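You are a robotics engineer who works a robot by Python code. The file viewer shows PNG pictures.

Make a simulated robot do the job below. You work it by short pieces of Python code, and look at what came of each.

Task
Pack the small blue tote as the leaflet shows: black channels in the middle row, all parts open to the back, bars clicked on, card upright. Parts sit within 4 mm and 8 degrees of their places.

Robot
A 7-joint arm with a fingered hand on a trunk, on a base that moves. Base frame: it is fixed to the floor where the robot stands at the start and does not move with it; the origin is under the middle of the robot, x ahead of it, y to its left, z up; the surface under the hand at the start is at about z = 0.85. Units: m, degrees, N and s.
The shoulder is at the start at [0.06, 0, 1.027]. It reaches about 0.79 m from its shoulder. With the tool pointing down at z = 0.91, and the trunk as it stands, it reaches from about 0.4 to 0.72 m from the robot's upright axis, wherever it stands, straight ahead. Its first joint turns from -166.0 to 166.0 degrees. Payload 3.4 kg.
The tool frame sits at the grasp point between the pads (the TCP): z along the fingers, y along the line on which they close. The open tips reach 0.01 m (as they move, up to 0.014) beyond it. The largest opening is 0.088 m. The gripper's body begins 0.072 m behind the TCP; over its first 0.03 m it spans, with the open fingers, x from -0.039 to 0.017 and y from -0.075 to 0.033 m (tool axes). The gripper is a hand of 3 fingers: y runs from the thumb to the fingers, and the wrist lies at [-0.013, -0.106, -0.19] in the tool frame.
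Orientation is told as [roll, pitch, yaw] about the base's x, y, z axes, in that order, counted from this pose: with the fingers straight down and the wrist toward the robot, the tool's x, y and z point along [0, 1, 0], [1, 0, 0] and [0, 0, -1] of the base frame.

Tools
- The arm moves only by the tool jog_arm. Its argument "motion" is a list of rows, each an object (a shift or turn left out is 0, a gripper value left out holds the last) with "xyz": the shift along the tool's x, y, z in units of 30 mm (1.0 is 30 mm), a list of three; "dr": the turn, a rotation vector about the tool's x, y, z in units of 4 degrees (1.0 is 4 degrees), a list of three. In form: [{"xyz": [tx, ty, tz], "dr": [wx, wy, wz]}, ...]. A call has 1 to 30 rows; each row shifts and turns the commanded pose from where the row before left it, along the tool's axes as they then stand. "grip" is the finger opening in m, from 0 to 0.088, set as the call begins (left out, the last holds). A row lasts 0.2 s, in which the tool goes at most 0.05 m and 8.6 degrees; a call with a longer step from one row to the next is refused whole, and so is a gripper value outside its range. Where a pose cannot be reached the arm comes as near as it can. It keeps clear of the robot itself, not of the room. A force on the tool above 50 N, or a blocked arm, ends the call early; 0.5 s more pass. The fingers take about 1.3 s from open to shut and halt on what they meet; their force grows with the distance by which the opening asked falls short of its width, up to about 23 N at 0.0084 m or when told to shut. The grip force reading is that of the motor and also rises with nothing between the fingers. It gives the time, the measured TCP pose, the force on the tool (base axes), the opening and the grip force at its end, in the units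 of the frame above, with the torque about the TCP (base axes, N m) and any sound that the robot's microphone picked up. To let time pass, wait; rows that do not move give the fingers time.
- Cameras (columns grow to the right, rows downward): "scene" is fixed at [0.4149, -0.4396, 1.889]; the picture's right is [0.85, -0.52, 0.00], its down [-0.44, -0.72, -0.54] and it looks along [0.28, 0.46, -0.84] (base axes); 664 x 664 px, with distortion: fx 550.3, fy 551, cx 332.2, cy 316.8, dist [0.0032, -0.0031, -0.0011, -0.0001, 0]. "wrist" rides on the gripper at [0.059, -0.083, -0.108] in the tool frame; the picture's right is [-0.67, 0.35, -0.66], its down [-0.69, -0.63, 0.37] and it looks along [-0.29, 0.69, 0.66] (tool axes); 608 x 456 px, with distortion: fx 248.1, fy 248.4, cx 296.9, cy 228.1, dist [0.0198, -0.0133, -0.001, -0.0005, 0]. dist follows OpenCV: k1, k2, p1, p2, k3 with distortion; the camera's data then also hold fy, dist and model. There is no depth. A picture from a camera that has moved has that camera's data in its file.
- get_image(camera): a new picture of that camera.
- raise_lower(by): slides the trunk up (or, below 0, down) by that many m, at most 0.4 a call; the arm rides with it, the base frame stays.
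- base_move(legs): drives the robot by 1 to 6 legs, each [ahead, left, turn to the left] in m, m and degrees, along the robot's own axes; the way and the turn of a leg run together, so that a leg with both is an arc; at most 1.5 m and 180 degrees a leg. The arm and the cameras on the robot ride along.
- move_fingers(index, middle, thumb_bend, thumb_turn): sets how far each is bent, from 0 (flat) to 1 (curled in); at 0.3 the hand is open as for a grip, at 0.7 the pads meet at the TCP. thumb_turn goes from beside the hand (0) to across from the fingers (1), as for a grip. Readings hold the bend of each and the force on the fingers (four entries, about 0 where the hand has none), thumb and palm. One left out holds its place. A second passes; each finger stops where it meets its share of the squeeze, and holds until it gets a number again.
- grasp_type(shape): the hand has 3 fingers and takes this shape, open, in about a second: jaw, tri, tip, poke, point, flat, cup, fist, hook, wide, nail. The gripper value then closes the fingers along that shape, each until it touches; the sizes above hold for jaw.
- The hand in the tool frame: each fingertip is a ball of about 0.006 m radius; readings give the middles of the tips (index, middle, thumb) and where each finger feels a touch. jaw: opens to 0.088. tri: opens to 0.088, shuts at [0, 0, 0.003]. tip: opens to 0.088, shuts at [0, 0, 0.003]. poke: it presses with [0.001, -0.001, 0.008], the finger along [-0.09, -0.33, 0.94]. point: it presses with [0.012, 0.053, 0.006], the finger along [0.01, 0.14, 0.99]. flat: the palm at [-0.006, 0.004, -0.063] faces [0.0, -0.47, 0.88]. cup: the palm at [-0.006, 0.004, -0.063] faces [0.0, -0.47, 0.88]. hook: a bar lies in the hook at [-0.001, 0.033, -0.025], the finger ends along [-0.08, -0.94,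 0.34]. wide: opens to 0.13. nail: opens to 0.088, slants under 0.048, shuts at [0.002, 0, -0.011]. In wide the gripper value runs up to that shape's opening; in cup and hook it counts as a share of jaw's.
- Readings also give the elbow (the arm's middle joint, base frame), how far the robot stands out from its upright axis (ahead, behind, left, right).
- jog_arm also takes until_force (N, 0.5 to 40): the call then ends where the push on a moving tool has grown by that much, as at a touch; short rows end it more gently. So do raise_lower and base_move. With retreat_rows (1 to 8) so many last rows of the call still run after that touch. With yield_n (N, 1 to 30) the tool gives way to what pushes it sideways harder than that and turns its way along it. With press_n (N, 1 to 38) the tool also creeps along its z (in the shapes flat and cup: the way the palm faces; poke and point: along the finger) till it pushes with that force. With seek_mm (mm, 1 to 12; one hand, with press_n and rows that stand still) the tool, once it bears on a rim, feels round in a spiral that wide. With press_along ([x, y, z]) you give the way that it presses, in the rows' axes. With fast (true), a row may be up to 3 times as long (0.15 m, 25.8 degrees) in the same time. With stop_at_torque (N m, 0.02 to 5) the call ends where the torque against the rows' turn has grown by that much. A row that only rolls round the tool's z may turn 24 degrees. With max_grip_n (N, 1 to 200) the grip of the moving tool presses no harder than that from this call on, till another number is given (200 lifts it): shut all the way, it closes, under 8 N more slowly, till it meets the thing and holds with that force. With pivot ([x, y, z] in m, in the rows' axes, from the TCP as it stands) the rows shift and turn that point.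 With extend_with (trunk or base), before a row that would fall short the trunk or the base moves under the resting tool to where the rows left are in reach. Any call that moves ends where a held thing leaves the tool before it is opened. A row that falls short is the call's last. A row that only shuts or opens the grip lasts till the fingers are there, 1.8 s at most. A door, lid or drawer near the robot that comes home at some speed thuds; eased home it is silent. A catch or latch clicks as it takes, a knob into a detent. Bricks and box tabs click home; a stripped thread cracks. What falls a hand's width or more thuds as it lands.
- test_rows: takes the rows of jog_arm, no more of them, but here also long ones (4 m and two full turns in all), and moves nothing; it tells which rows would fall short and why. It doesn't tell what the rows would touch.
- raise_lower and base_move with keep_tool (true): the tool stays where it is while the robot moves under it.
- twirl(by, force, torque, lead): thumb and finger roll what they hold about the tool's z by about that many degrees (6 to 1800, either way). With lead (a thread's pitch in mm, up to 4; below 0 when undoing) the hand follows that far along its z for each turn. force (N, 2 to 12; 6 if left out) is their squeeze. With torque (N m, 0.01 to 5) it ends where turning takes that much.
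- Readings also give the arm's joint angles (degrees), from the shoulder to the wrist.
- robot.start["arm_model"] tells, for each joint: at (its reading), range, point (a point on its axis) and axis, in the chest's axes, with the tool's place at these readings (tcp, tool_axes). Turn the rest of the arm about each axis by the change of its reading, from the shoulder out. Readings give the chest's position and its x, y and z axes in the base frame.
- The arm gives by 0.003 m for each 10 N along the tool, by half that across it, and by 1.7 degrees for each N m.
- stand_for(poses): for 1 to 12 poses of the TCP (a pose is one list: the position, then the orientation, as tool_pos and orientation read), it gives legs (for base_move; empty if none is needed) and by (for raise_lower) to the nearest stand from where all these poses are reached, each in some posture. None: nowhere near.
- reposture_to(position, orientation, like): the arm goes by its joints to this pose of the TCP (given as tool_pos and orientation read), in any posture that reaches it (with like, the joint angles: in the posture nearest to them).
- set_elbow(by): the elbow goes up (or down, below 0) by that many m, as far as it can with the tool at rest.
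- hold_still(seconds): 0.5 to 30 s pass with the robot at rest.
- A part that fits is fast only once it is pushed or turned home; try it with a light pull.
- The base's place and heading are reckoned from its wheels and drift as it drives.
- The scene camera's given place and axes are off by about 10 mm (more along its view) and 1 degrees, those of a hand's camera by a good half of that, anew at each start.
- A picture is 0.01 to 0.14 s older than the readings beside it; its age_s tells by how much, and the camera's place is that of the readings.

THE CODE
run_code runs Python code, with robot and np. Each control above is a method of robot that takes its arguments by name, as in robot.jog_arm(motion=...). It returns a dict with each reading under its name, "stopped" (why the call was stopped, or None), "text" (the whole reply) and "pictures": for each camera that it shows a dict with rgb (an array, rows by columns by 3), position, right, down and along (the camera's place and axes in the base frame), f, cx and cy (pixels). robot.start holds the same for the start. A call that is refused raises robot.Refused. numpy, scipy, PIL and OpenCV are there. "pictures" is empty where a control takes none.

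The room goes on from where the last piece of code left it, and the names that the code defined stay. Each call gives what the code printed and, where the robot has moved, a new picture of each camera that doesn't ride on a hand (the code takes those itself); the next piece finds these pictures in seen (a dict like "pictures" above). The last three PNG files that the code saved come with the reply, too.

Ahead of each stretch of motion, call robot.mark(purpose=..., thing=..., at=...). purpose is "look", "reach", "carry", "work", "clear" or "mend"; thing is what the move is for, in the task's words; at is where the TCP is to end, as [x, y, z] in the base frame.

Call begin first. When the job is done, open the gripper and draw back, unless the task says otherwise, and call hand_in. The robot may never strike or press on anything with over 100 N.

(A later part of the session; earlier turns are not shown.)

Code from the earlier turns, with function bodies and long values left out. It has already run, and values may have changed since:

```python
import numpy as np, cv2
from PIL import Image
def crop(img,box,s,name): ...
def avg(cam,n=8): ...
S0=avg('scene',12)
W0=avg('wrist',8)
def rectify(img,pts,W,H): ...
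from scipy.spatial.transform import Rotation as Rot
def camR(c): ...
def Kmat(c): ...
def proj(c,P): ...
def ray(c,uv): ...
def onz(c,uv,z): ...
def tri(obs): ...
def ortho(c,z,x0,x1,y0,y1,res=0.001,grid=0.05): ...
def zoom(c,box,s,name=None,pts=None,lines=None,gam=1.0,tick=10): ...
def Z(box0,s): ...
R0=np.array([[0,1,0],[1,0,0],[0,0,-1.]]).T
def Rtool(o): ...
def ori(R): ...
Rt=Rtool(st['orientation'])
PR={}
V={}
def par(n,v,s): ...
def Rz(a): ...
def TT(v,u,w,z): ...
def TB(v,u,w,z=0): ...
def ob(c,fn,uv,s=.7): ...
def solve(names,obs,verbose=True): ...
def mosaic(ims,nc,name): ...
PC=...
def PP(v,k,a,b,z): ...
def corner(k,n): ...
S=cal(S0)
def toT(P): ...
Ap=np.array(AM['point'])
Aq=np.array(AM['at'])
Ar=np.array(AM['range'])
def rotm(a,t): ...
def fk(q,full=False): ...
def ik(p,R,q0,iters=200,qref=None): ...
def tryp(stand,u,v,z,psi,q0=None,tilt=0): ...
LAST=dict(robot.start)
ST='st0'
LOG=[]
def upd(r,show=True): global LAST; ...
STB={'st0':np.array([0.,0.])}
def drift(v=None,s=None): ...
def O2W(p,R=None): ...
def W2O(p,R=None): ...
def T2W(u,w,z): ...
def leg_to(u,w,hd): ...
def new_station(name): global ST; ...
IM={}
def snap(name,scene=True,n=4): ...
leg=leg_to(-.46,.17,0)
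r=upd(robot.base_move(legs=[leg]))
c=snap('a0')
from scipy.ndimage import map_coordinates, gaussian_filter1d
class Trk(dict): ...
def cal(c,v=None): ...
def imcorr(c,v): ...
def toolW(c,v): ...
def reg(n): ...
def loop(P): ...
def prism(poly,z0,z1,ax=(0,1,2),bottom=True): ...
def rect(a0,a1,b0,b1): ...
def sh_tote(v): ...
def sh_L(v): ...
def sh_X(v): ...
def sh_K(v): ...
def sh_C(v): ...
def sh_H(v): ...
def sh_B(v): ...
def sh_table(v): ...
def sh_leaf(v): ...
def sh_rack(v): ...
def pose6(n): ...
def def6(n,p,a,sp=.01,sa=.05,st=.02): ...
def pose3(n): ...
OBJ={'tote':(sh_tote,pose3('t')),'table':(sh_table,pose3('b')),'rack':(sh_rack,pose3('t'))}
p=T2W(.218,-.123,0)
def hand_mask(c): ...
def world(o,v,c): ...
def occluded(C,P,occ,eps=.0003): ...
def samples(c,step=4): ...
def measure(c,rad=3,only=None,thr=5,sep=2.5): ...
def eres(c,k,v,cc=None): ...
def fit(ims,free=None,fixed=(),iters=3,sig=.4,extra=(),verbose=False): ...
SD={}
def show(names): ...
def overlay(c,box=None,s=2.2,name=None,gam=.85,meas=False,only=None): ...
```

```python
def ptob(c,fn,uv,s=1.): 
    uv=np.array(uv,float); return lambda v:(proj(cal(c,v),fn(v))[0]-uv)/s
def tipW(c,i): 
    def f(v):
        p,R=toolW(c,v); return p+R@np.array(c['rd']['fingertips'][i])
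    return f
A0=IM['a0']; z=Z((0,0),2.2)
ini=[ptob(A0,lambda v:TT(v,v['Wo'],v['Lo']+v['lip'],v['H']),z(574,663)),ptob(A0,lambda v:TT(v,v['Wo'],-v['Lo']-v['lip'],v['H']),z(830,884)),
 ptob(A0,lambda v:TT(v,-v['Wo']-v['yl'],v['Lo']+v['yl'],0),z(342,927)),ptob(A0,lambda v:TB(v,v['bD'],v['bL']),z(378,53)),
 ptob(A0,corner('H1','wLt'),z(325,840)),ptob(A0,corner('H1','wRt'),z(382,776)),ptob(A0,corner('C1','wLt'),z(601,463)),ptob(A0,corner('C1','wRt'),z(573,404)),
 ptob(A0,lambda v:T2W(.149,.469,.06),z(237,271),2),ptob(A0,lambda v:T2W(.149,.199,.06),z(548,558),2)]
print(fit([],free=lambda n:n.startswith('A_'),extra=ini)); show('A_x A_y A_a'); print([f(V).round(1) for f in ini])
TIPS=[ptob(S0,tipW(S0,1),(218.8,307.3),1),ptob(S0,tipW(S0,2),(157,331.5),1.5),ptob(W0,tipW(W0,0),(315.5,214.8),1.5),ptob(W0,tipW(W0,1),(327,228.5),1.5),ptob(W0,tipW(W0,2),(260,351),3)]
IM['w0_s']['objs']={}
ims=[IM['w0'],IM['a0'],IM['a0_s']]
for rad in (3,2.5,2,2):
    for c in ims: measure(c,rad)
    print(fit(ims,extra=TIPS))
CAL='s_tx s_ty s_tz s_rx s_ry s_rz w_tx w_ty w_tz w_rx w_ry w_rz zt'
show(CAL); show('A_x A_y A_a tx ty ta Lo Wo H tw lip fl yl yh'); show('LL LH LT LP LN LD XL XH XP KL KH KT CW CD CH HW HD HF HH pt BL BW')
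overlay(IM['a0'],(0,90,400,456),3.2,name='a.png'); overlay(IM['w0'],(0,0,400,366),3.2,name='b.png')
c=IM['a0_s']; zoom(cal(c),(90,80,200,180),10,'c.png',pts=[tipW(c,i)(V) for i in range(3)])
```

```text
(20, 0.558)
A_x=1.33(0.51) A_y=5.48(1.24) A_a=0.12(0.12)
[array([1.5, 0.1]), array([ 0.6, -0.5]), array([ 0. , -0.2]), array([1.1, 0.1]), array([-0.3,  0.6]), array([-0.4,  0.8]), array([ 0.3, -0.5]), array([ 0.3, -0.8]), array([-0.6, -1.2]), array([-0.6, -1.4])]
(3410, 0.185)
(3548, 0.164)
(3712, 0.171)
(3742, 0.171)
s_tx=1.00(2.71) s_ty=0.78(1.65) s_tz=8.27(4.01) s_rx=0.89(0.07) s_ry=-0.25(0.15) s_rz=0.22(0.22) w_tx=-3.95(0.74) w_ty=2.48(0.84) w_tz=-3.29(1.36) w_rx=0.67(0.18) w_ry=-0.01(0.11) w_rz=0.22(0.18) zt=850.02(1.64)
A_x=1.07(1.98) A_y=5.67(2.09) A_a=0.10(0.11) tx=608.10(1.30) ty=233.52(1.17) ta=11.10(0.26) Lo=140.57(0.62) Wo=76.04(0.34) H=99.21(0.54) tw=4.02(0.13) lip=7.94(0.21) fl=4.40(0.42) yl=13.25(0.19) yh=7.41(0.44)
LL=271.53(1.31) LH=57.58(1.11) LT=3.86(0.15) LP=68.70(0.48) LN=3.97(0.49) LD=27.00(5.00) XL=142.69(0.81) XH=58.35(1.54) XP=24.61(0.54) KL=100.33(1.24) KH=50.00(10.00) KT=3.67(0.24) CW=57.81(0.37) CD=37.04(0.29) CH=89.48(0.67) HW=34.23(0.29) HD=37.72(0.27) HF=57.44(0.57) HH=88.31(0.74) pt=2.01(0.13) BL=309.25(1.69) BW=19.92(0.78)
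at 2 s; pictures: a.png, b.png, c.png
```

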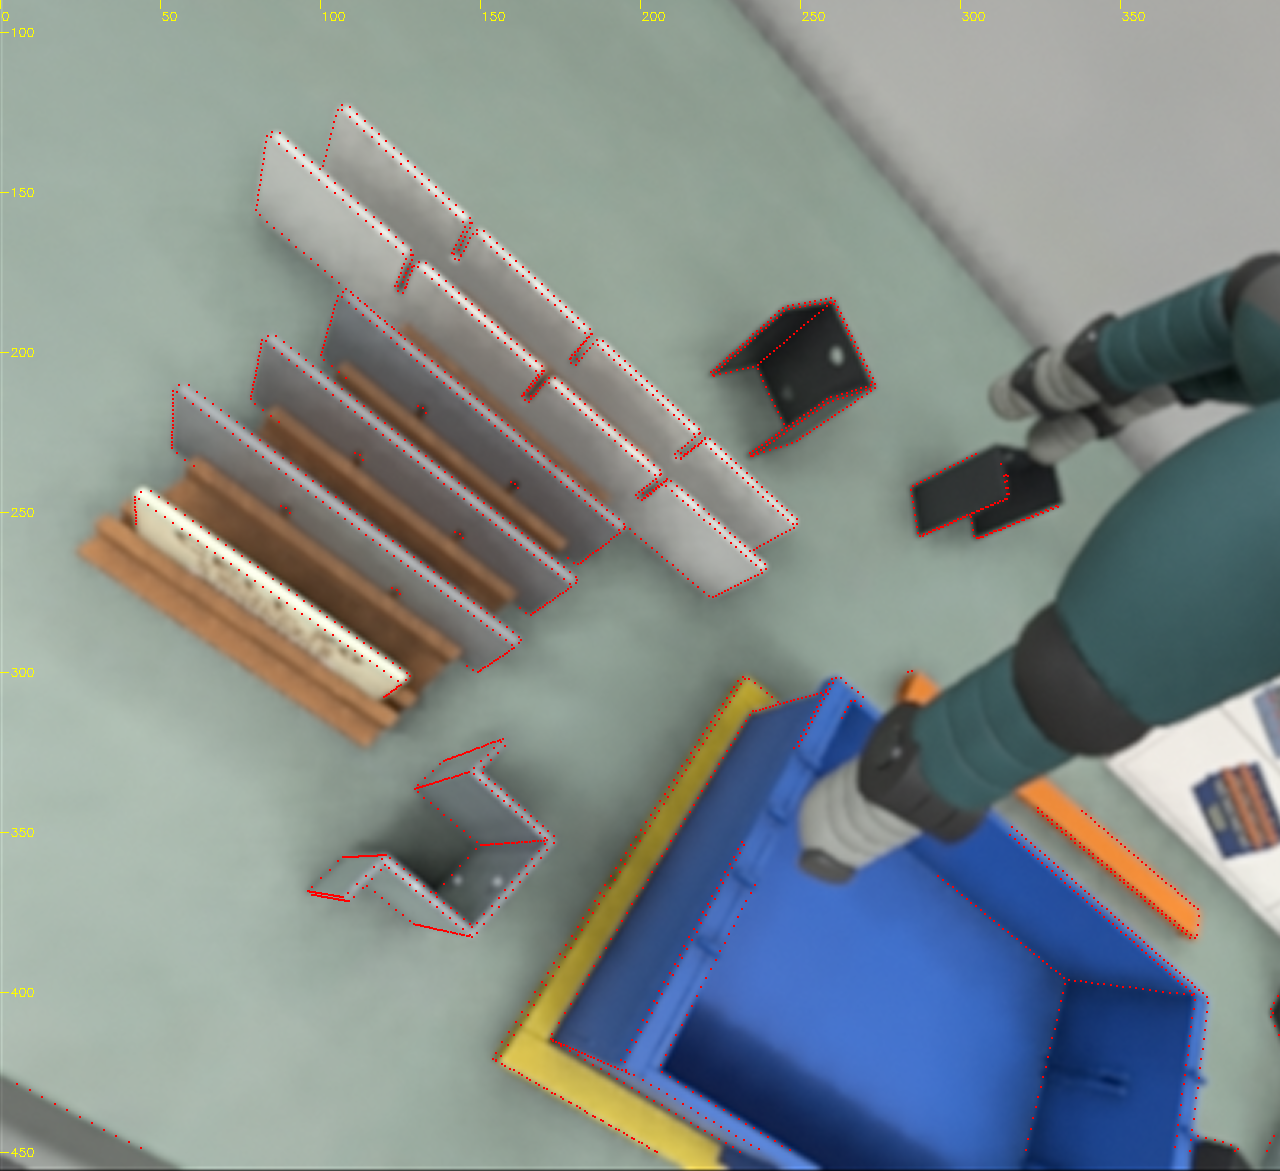

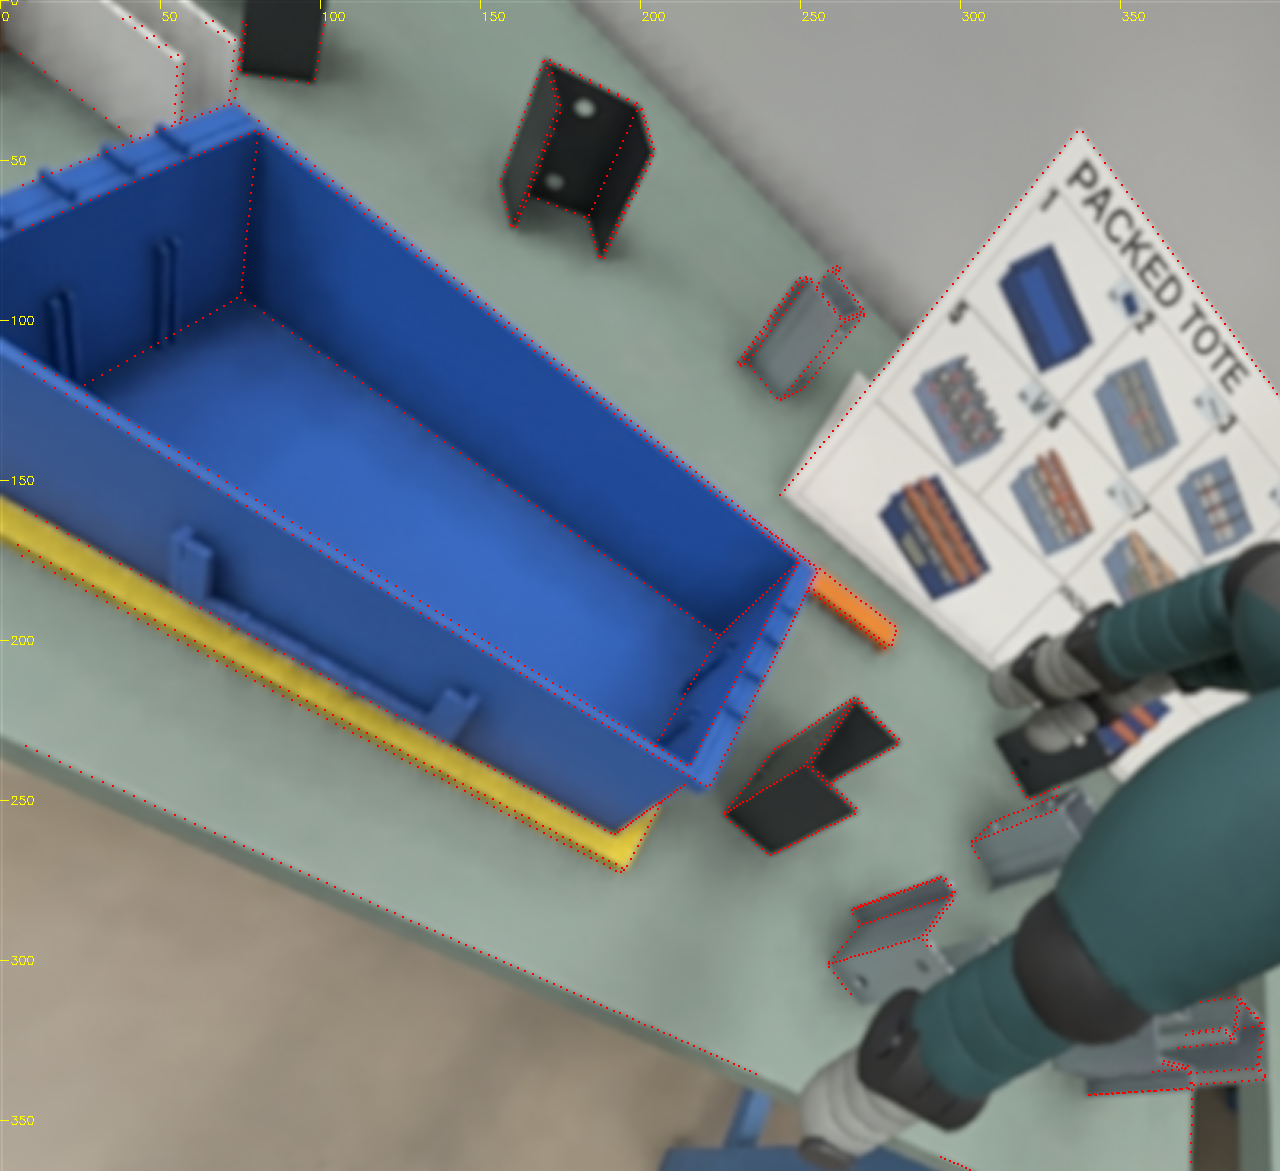

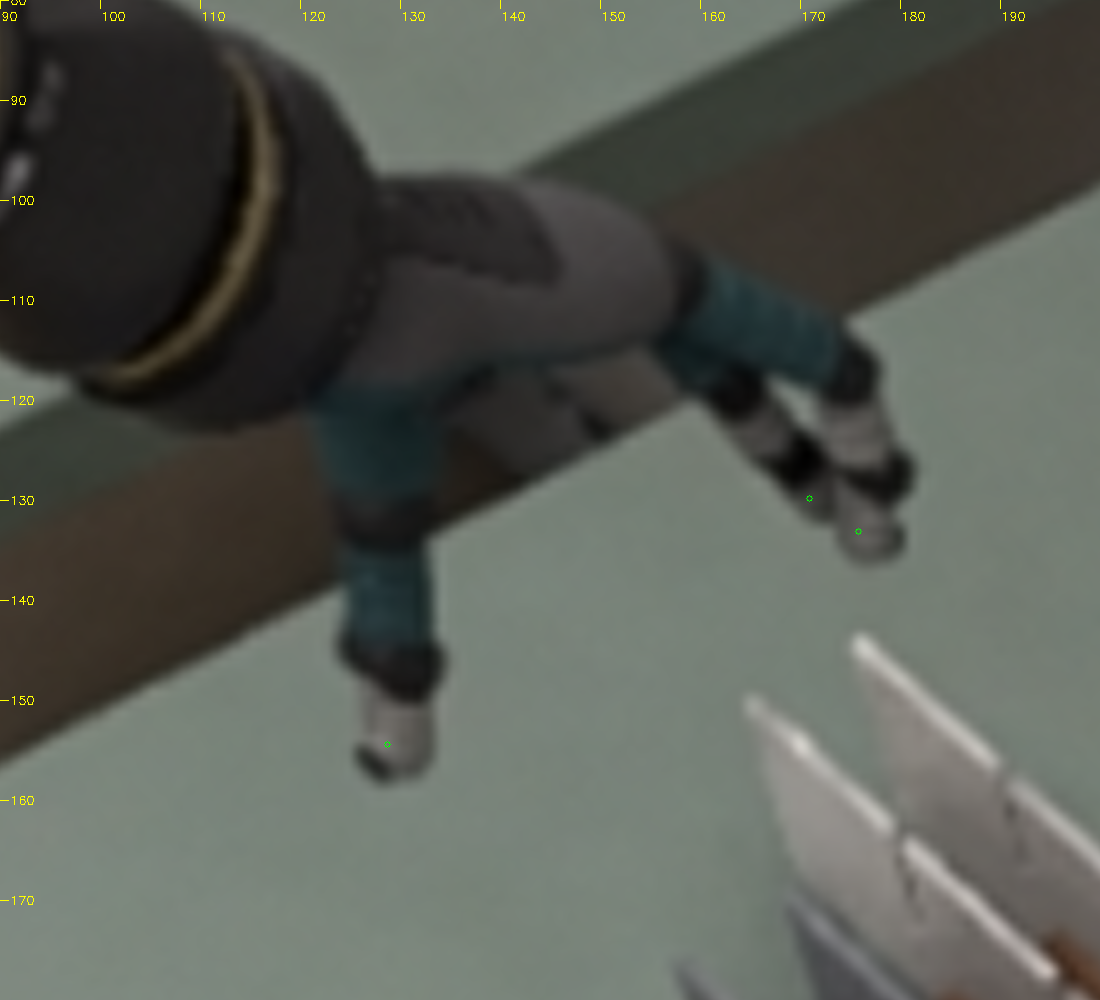

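```python
from scipy.spatial.transform import Slerp
c=IM['a0_s']; TIPS+=[ptob(c,tipW(c,1),(176.7,133.3),.8),ptob(c,tipW(c,2),(129.2,154.4),.8)]
GAM=1.0
import inspect
_measure=measure
def measure(c,rad=3,only=None,thr=5,sep=2.5):
    f=c['flt']
    if GAM!=1:
        c['flt']=(f/255)**GAM*255*1.5
    try: _measure(c,rad,only,thr if GAM==1 else thr*.6,sep)
    finally: c['flt']=f
V0=dict(V)
for GAM in (1.0,1.5,2.2):
    V.update(V0)
    for rad in (2,2):
        for c in ims: measure(c,rad)
        o=fit(ims,extra=TIPS)
    print(GAM,o); show('Lo Wo H tw LL LT LN XL CW CD CH HW HD HF HH pt zt w_tx w_ty w_tz')
```

```text
1.0 (3755, 0.17)
Lo=140.55(0.61) Wo=76.04(0.34) H=99.23(0.53) tw=4.02(0.13) LL=271.47(1.29) LT=3.87(0.15) LN=3.80(0.40) XL=142.65(0.80) CW=57.80(0.36) CD=37.04(0.29) CH=89.77(0.66) HW=34.27(0.28) HD=37.89(0.26) HF=57.35(0.57) HH=88.50(0.74) pt=2.02(0.12) zt=850.35(1.51) w_tx=-4.07(0.72) w_ty=2.46(0.79) w_tz=-3.89(1.08)
1.5 (3794, 0.157)
Lo=140.58(0.61) Wo=76.06(0.34) H=99.75(0.53) tw=3.98(0.13) LL=271.65(1.28) LT=3.64(0.15) LN=4.04(0.31) XL=142.76(0.80) CW=57.84(0.37) CD=37.51(0.29) CH=89.23(0.68) HW=34.29(0.27) HD=37.87(0.25) HF=57.40(0.52) HH=88.74(0.72) pt=1.99(0.12) zt=849.92(1.51) w_tx=-4.01(0.72) w_ty=2.41(0.79) w_tz=-3.81(1.08)
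2.2 (3756, 0.144)
Lo=140.71(0.61) Wo=76.19(0.34) H=100.34(0.54) tw=4.00(0.13) LL=271.49(1.28) LT=3.39(0.17) LN=4.34(0.38) XL=142.75(0.83) CW=57.95(0.39) CD=38.10(0.32) CH=90.16(0.72) HW=34.16(0.29) HD=37.90(0.27) HF=57.55(0.59) HH=89.21(0.75) pt=1.95(0.13) zt=849.35(1.52) w_tx=-4.10(0.72) w_ty=2.61(0.79) w_tz=-3.74(1.09)
at 2 s; pictures: none, as the robot has not moved
```

```python
GAM=2.2
def cur(): return np.array(LAST['tool_pos']),Rtool(LAST['orientation'])
def curW(): return O2W(*cur())
def RT(psi,tilt=0,roll=0):  # tool attitude in the world, yaw counted from the tote's back direction
    return Rz(V['ta']+np.radians(psi))@Rot.from_euler('xy',[roll,tilt],degrees=True).as_matrix()@R0
def plan(wps,vmax=.032,wmax=6.5,blend=.04,acc=.009,vend=None,start=None):
    """wps: list of (p,R) in the odometry frame -> list of poses, one a row"""
    p0,Ra=start or cur(); P=[p0]+[np.array(w[0],float) for w in wps]; Rs=[Ra]+[w[1] for w in wps]
    seg=[max(np.linalg.norm(P[i+1]-P[i]),np.degrees(Rot.from_matrix(Rs[i].T@Rs[i+1]).magnitude())*vmax/wmax,1e-5) for i in range(len(wps))]
    s=np.r_[0,np.cumsum(seg)]; sl=Slerp(s,Rot.from_matrix(Rs)); P=np.array(P)
    def lin(t): t=min(max(t,0),s[-1]); return np.array([np.interp(t,s,P[:,j]) for j in range(3)]),sl(t)
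    def at(t):
        for i in range(1,len(s)-1):
            b=min(blend,seg[i-1]/2,seg[i]/2)
            if abs(t-s[i])<b:
                f=(t-s[i]+b)/(2*b); (a,ra),(m,rm),(e,re)=lin(s[i]-b),lin(s[i]),lin(s[i]+b)
                w=[(1-f)**2,2*f*(1-f),f*f]
                rv=w[0]*(rm.inv()*ra).as_rotvec()+w[2]*(rm.inv()*re).as_rotvec()
                return w[0]*a+w[1]*m+w[2]*e,(rm*Rot.from_rotvec(rv)).as_matrix()
        p,r=lin(t); return p,r.as_matrix()
    for n in range(1,200):
        st_=np.minimum(np.minimum(acc*(np.arange(n)+.7),acc*(np.arange(n)[::-1]+.5) if vend is None else vend+acc*np.arange(n)[::-1]),vmax)
        if st_.sum()>=s[-1]: break
    ts=np.cumsum(st_)*s[-1]/st_.sum()
    return [at(t) for t in ts]
def rows_of(poses,start=None):
    p,R=start or cur(); rows=[]
    for q,Q in poses:
        rows.append({'xyz':[float(x) for x in R.T@(q-p)/.03],'dr':[float(x) for x in np.degrees(Rot.from_matrix(R.T@Q).as_rotvec())/4]}); p,R=q,Q
    return rows
def go(wps,grip=None,test=False,show=True,kw=None,**pk):
    """wps in the world frame"""
    wo=[W2O(np.array(p,float),R) for p,R in wps]; rows=rows_of(plan(wo,**pk))
    if test:
        for i in range(0,1):
            n=len(rows)
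            if n>30: rows=rows_of(plan(wo,**pk)[::-1][::2][::-1])
            print(n,robot.test_rows(motion=rows)['text'])
        return
    kw=dict(kw or {})
    if grip is not None: kw['grip']=float(grip)
    for i in range(0,len(rows),30):
        r=upd(robot.jog_arm(motion=rows[i:i+30],**kw),show)
        if r['stopped']: break
    p,R=cur(); e=p-wo[-1][0]; ea=np.degrees(Rot.from_matrix(R@wo[-1][1].T).as_rotvec())
    if show: print('   rows',len(rows),'err mm',(e*1000).round(1),'deg',ea.round(2),'T-frame',(toT(O2W(p))[0]*1000).round(1))
    return r
def mark(purpose,thing,pw): robot.mark(purpose=purpose,thing=thing,at=[round(float(a),4) for a in W2O(np.array(pw,float))])
def opose(k): return OBJ[k][1](V,None)
def rep(p,R): 
    Rl=Rz(V['ta']).T@R; return (toT(p)[0]*1000).round(1),Rot.from_matrix(Rl).as_euler('xyz',degrees=True).round(2)
for k in ('L1','L2','X1','X2','X3','K1','B1'): print(k,*rep(*opose(k)))
p,R=opose('L1'); g=p+R@[0,-.016,-.011]; pre=g+[0,0,.045]
mark('reach','long divider',g)
r=go([(pre+[0,0,.06],RT(0)),(pre,RT(0))],grip=.022)
print(r['text'])
c=snap('a1'); reg('a1'); c['objs']=dict(OBJ); overlay(c,name='a.png')
```

```text
L1 [145.6 330.6  62.8] [-0.07  1.28  0.04]
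L2 [113.1 330.5  63.7] [-0.08 -0.09  0.03]
X1 [ 80.6 330.6  64.7] [-0.53 -0.23 -0.25]
X2 [ 49.  330.2  63.8] [-0.12  0.14 -0.02]
X3 [ 17.1 330.5  63.4] [-0.55  0.32 -0.14]
K1 [-14.9 329.9  62.2] [0.29 0.14 0.12]
B1 [154.8 -89.9  13.9] [-0.84  0.05  1.57]
t 5.5 pos [0.6888, 0.5647, 0.9461] ori [0.1, -0.1, 11.2] F [0.5, -0.6, -0.1] T [0.04, 0.02, 0.02] w 0.0207 gf 0.0 q [-13.6, 31.1, 4.1, 83.3, -23.4, 31.8, 33.2]  
   {"joints allow a turn about the tool's z of": [70.0, -90.0]}
   rows 13 err mm [-0.6  0.8 -0.1] deg [ 0.12 -0.08  0.23] T-frame [145.  315.5  96.7]
time_s: 5.5
tool_pos: [0.6888, 0.5647, 0.9461]
orientation: [0.1, -0.1, 11.2]
force: [0.5, -0.6, -0.1]
ft_torque: [0.04, 0.02, 0.02]
gripper_width: 0.0207
grip_force: 0.0
shape: jaw
bend: [0.59, 0.6, 0.6, 1.0]
finger forces: [0.0, 0.0, 0.0, 0.0, 0.0, 0.0]
fingertips: [[0.0048, 0.0172, 0.0037], [-0.0082, 0.017, 0.0027], [0.0004, -0.018, 0.0028]]
joint angles: [-13.6, 31.1, 4.1, 83.3, -23.4, 31.8, 33.2]
elbow: [0.331, 0.3841, 1.2306]
joints allow a turn about the tool's z of: [70.0, -90.0]
trunk travel left (down, up): [-0.5, 0.09]
robot x, y, heading: [0.1243, 0.3018, 11.6]
stands out: [0.657, 0.275, 0.261, 0.273]
chest position: [0.1222, 0.3018, 1.0267]
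chest axes: [[0.9792, 0.2029, 0.0], [-0.2029, 0.9792, -0.0008], [-0.0002, 0.0008, 1.0]]
at 5 s; pictures: scene, a.png
```

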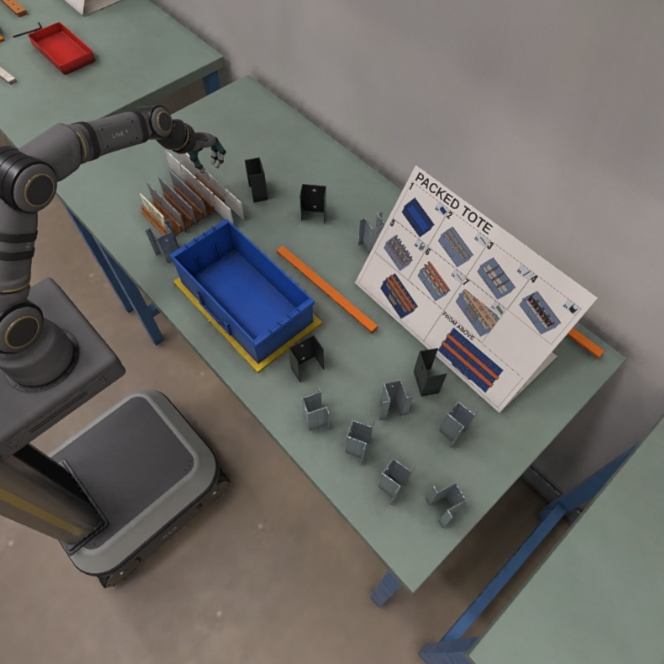

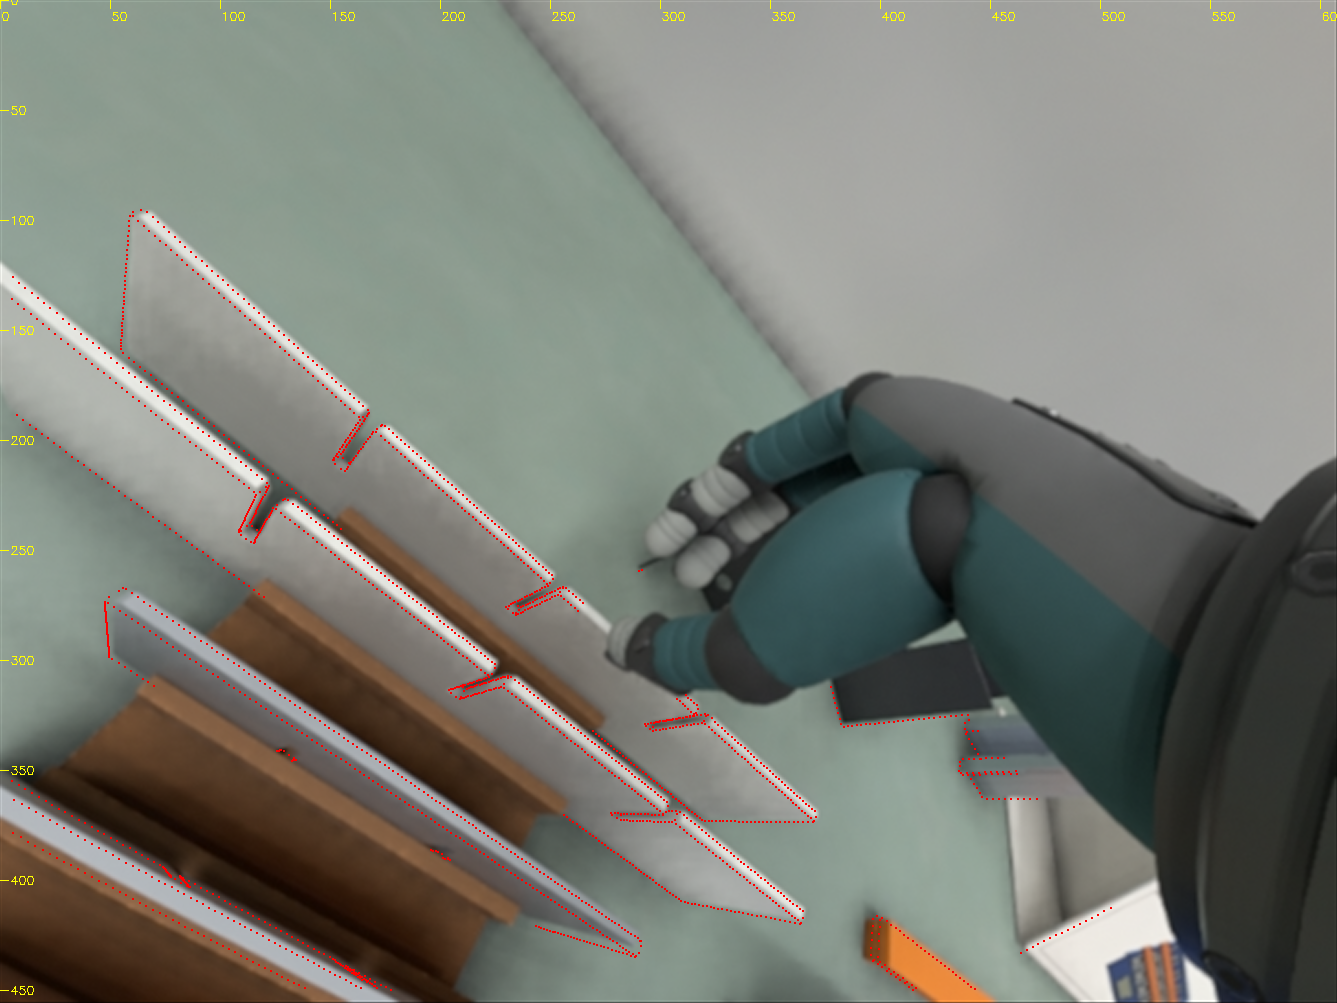

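```python
ims.append(IM['a1'])
for n,val,s in [('LT',.003,.0002)]: PR[n]=(val,s)
for rad in (4,3,2,2):
    measure(IM['a1'],rad)
    if rad==2:
        for c in ims[:-1]: measure(c,rad)
    o=fit(ims,extra=TIPS); print(o)
show(CAL); show('A_x A_y A_a tx ty ta Lo Wo H tw lip fl yl yh'); show('LL LH LT LP LN LD XL XH XP KL KH KT CW CD CH HW HD HF HH pt BL BW'); show([n for n in V if n.startswith('a1.')])
for k in ('L1','L2','X1','X2','X3','K1','B1'): print(k,*rep(*opose(k)))
print('tool',rep(*curW()))
overlay(IM['a1'],(20,70,400,456),3.3,name='a.png')
zoom(cal(IM['a1']),(250,190,400,330),8,'b.png',pts=[tipW(IM['a1'],i)(V) for i in range(3)])
zoom(cal(IM['a1_s']),(160,110,250,190),12,'c.png',pts=[tipW(IM['a1_s'],i)(V) for i in range(3)])
```

```text
(4643, 0.159)
(4683, 0.141)
(4671, 0.139)
(4677, 0.14)
s_tx=-0.30(1.97) s_ty=1.08(1.48) s_tz=5.85(2.27) s_rx=0.88(0.07) s_ry=-0.34(0.11) s_rz=0.14(0.15) w_tx=-4.41(0.69) w_ty=2.48(0.70) w_tz=-4.03(0.92) w_rx=0.70(0.12) w_ry=-0.12(0.08) w_rz=0.11(0.12) zt=849.00(1.01)
A_x=1.96(1.43) A_y=5.72(1.46) A_a=0.09(0.09) tx=608.46(1.00) ty=233.57(0.93) ta=10.96(0.18) Lo=140.92(0.34) Wo=76.37(0.20) H=100.49(0.38) tw=4.03(0.13) lip=7.80(0.21) fl=4.49(0.44) yl=13.07(0.20) yh=7.57(0.46)
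LL=271.70(0.69) LH=58.79(0.55) LT=2.95(0.04) LP=69.17(0.20) LN=4.83(0.10) LD=30.85(0.37) XL=143.07(0.43) XH=59.08(0.98) XP=24.15(0.21) KL=99.57(1.20) KH=50.00(10.00) KT=3.22(0.23) CW=58.03(0.32) CD=38.18(0.27) CH=90.27(0.64) HW=34.33(0.26) HD=37.99(0.22) HF=57.67(0.53) HH=89.49(0.67) pt=1.99(0.12) BL=309.65(1.27) BW=19.70(0.47)
a1.x=-0.16(0.35) a1.y=-0.00(0.36) a1.z=-0.04(0.35) a1.a=-0.02(0.06) a1.b=-0.21(1.09) a1.c=-0.90(0.95)
L1 [145.2 331.1  64.1] [-0.1   0.34  0.  ]
L2 [112.8 331.   64.9] [ 0.09 -0.08  0.09]
X1 [ 81.1 330.6  64. ] [-0.08  0.01  0.03]
X2 [ 49.  330.6  63.9] [-0.25  0.17  0.02]
X3 [ 16.9 331.   64. ] [-0.63  0.35 -0.16]
K1 [-15.  330.3  62.3] [0.28 0.11 0.13]
B1 [154.8 -90.1  14.3] [-0.69  0.22  1.64]
tool (array([144.6, 316. ,  97.1]), array([179.9 ,  -0.1 ,  90.33]))
at 5 s; pictures: a.png, b.png, c.png
```

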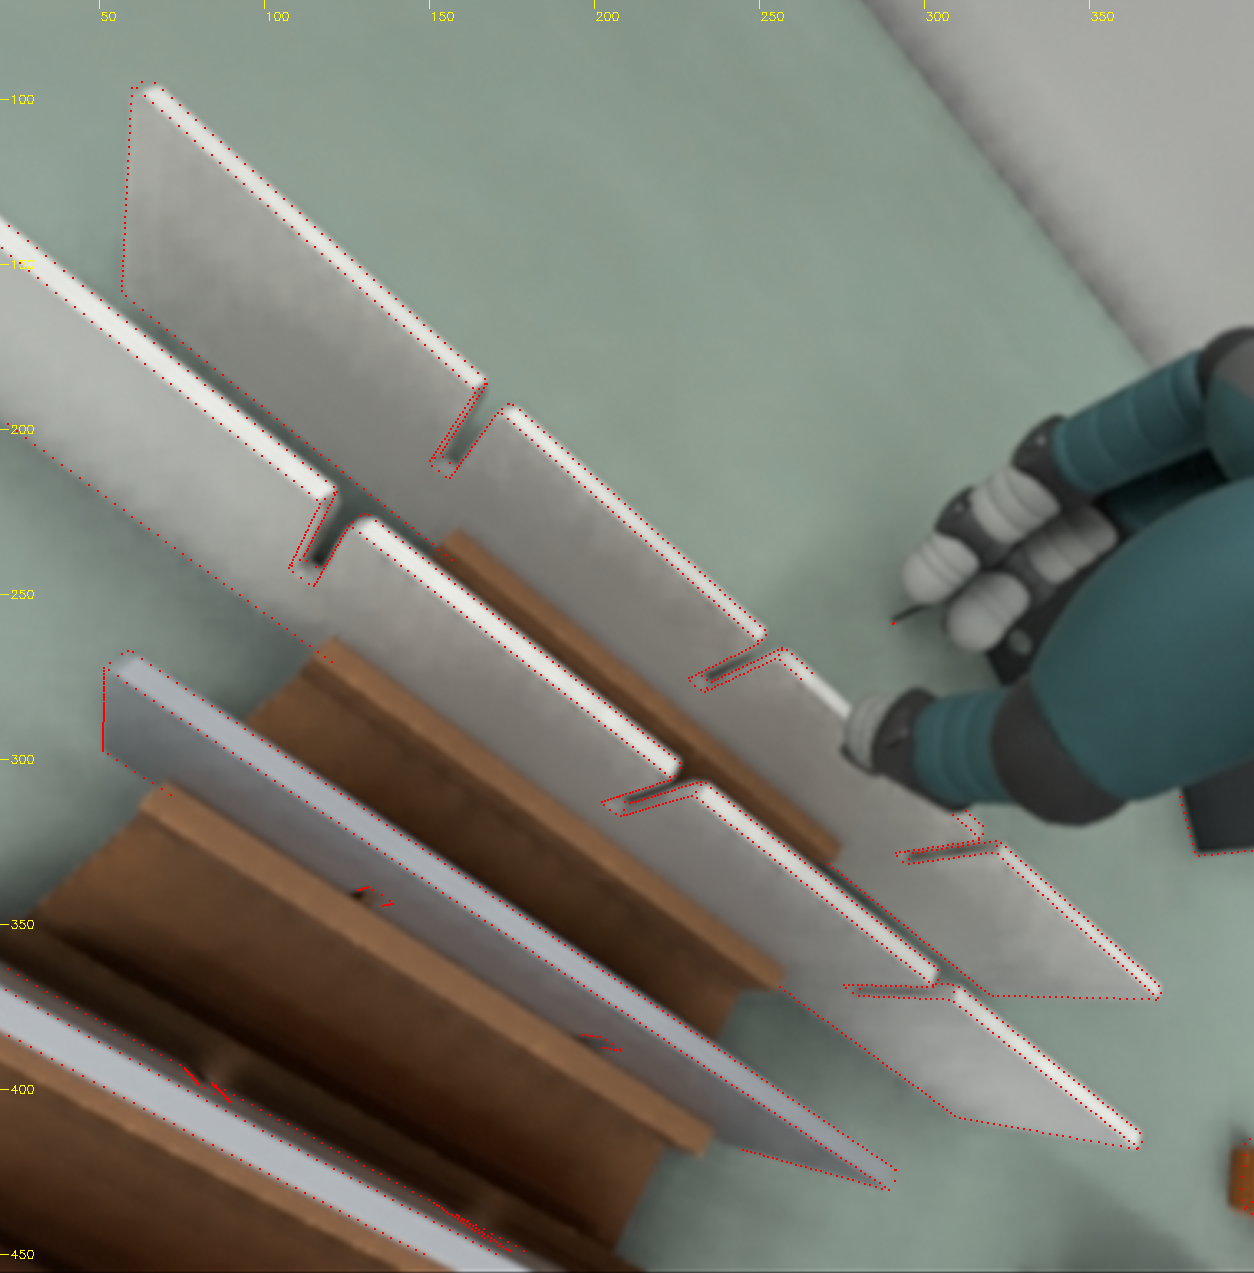

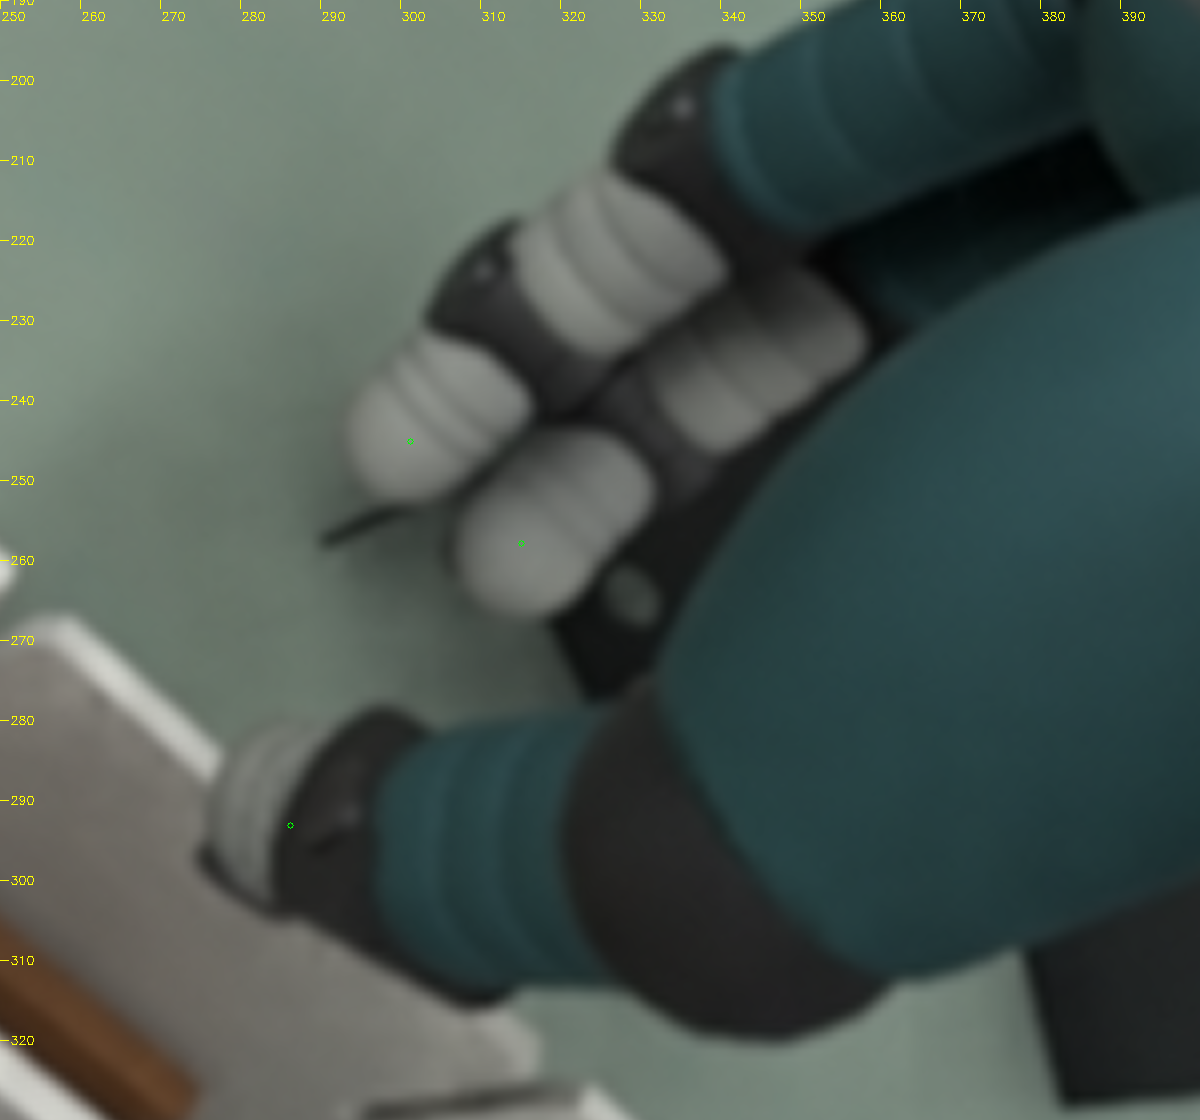

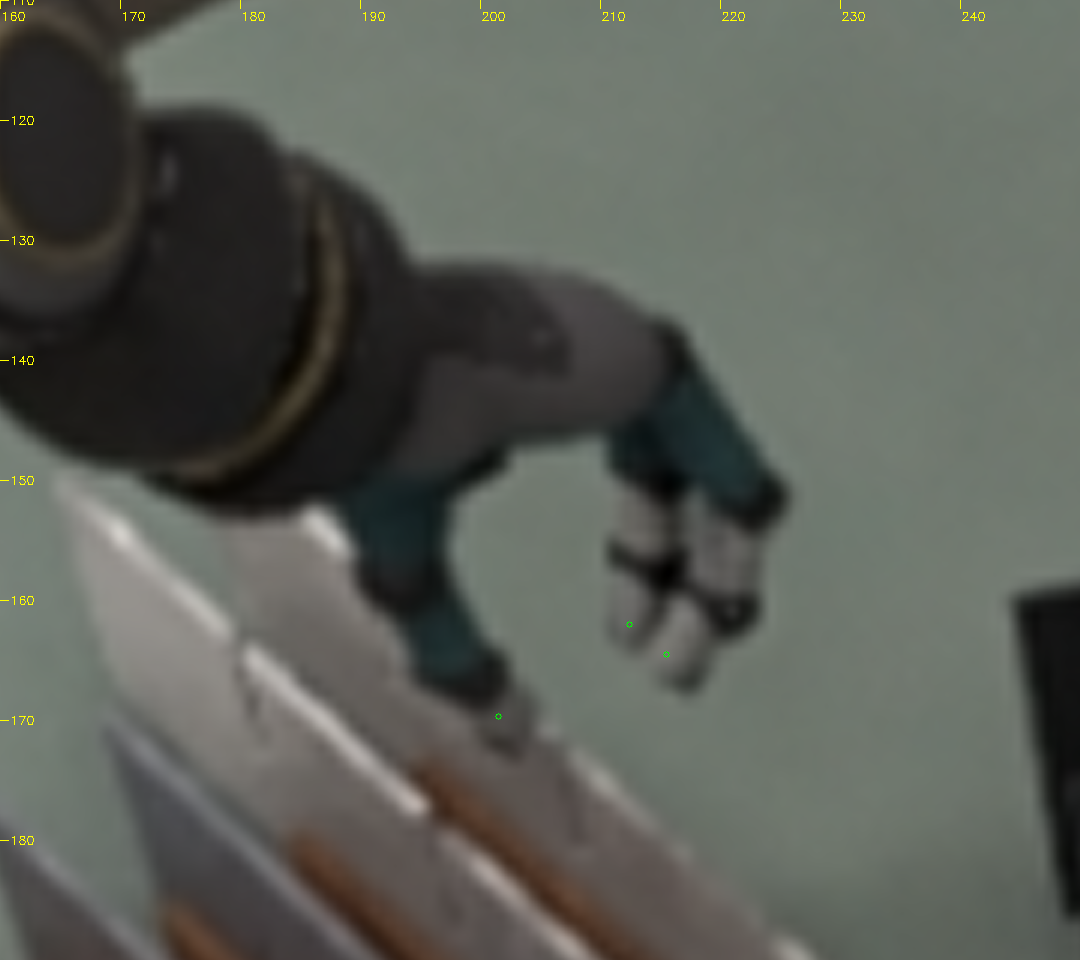

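```python
c=IM['a1']; TIPS+=[ptob(c,tipW(c,0),(301.5,244.7),.6),ptob(c,tipW(c,1),(315.3,258.4),.6)]
print(fit(ims,extra=TIPS)); show(CAL)
def still(n=1): return [{'xyz':[0,0,0],'dr':[0,0,0]}]*n
def grip(w,n=1,**kw):
    r=upd(robot.jog_arm(motion=still(n),grip=float(w),**kw)); print('   tips',r['fingertips'],r['finger forces']); return r
p,R=opose('L1'); g=p+R@[0.0003,-.016,-.011]
r=go([(g,RT(0))],grip=.012,vmax=.014,acc=.005)
print(r['fingertips'],r['finger forces'])
```

```text
(4681, 0.141)
s_tx=-0.27(1.96) s_ty=1.05(1.47) s_tz=6.06(2.17) s_rx=0.88(0.06) s_ry=-0.34(0.11) s_rz=0.15(0.15) w_tx=-4.53(0.33) w_ty=2.48(0.46) w_tz=-3.91(0.88) w_rx=0.70(0.12) w_ry=-0.12(0.08) w_rz=0.12(0.12) zt=848.88(0.89)
t 7.1 pos [0.6898, 0.5641, 0.9023] ori [-0.2, 0.3, 10.7] F [0.4, -0.1, 0.0] T [-0.02, -0.01, 0.02] w 0.0115 gf 0.1 q [-15.9, 35.0, 1.1, 85.3, -25.6, 26.6, 37.2]  
   {"joints allow a turn about the tool's z of": [70.0, -90.0]}
   rows 6 err mm [-0.   0.1  0.3] deg [-0.25  0.26 -0.17] T-frame [145.4 315.1  53.4]
[[0.0048, 0.0125, 0.0027], [-0.0087, 0.012, 0.0024], [0.0002, -0.0129, 0.003]] [0.0, 0.1, 0.0, 0.0, 0.0, 0.1]
at 7 s; pictures: scene
```

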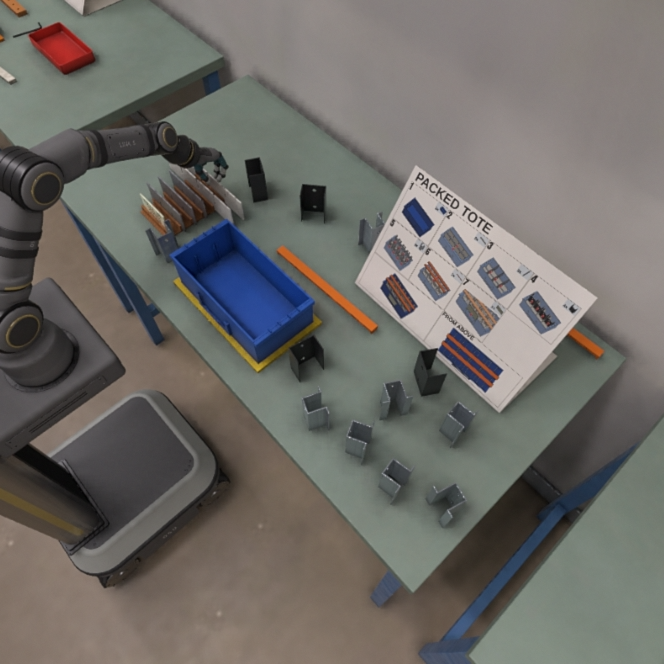

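```python
def shot(n,objs=None,rads=(4,3,2),scene=True):
    c=snap(n,scene); reg(n); c['objs']=dict(objs or OBJ)
    if scene: IM[n+'_s']['objs']=dict(c['objs'])
    return c
def loosen(n):
    for a in 'xyz': PR[n+'.'+a]=(0,.0005)
    for a in 'abc': PR[n+'.'+a]=(0,np.radians(.15))
def imrep(n): print(n,'dt',np.round([V[n+'.'+a]*1000 for a in 'xyz'],2),'dr',np.round([np.degrees(V[n+'.'+a]) for a in 'abc'],2))
c=shot('a2'); ims.append(c)
for n in ('w0','a0','a1','a2'): loosen(n)
for rad in (4,3,2): measure(c,rad); o=fit(ims,extra=TIPS)
print(o); show(CAL)
for n in ('w0','a0','a1','a2'):
    c=IM[n]; imrep(n); Rr=Rtool(c['rd']['orientation']); print('   cam in tool',Rr.T@(c['position']-c['rd']['tool_pos'])*1000,Rot.from_matrix(camR(c)@Rr@(camR(W0)@Rt).T).as_rotvec()*57.3)
for k in ('L1','L2'): print(k,*rep(*opose(k)))
overlay(IM['a2'],name='a.png')
r=grip(0)
print(r['text'])
```

```text
(5641, 0.14)
s_tx=-0.54(2.15) s_ty=1.05(1.53) s_tz=8.01(2.21) s_rx=0.88(0.06) s_ry=-0.32(0.12) s_rz=0.16(0.18) w_tx=-4.45(0.39) w_ty=2.49(0.50) w_tz=-3.62(0.88) w_rx=0.70(0.14) w_ry=-0.09(0.11) w_rz=0.14(0.14) zt=849.44(0.86)
w0 dt [ 0.04  0.06 -0.31] dr [-0.   -0.    0.01]
   cam in tool [  59.8095  -82.8    -109.2046] [0. 0. 0.]
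a0 dt [ 0.15 -0.05  0.32] dr [0.02 0.01 0.07]
   cam in tool [  59.8467  -81.9163 -108.3478] [0.0528 0.052  0.1379]
a1 dt [-0.64 -0.1   0.35] dr [-0.01 -0.05 -0.06]
   cam in tool [  59.511   -82.1586 -107.0399] [-0.0284 -0.005   0.0572]
a2 dt [ 0.49  0.15 -0.35] dr [-0.05  0.05 -0.05]
   cam in tool [  59.3244  -83.3221 -108.473 ] [-0.0564 -0.0884  0.0213]
L1 [144.9 330.5  64.1] [-0.07  0.04 -0.03]
L2 [112.6 330.4  64.7] [ 0.1  -0.18  0.06]
t 8.7 pos [0.6896, 0.5638, 0.902] ori [-0.2, 0.3, 10.6] F [-0.7, -0.4, -0.6] T [0.03, -0.01, -0.04] w 0.0 gf 23.1 q [-15.9, 35.0, 1.0, 85.3, -25.7, 26.5, 37.3]  
   {'mean force': [-0.39, -0.22, 0.23], 'touch': [[0.0049, 0.0026, 0.0029], [-0.0083, 0.0021, 0.0027], [0.0004, -0.0012, 0.0023]], "joints allow a turn about the tool's z of": [70.0, -90.0]}
   tips [[0.0053, 0.0047, 0.0028], [-0.008, 0.0061, 0.0035], [-0.0003, -0.0039, 0.0017]] [14.0, 6.4, 0.1, 0.1, 21.4, 0.0]
time_s: 8.7
tool_pos: [0.6896, 0.5638, 0.902]
orientation: [-0.2, 0.3, 10.6]
force: [-0.7, -0.4, -0.6]
mean force: [-0.39, -0.22, 0.23]
ft_torque: [0.03, -0.01, -0.04]
gripper_width: 0.0
grip_force: 23.1
shape: jaw
bend: [0.7, 0.7, 0.7, 1.0]
finger forces: [14.0, 6.4, 0.1, 0.1, 21.4, 0.0]
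fingertips: [[0.0053, 0.0047, 0.0028], [-0.008, 0.0061, 0.0035], [-0.0003, -0.0039, 0.0017]]
touch: [[0.0049, 0.0026, 0.0029], [-0.0083, 0.0021, 0.0027], [0.0004, -0.0012, 0.0023]]
joint angles: [-15.9, 35.0, 1.0, 85.3, -25.7, 26.5, 37.3]
elbow: [0.3375, 0.3924, 1.2204]
joints allow a turn about the tool's z of: [70.0, -90.0]
trunk travel left (down, up): [-0.5, 0.09]
robot x, y, heading: [0.1243, 0.3018, 11.6]
stands out: [0.649, 0.275, 0.261, 0.273]
chest position: [0.1222, 0.3017, 1.0267]
chest axes: [[0.9792, 0.2029, 0.0001], [-0.2029, 0.9792, -0.0007], [-0.0002, 0.0007, 1.0]]
at 9 s; pictures: scene, a.png
```

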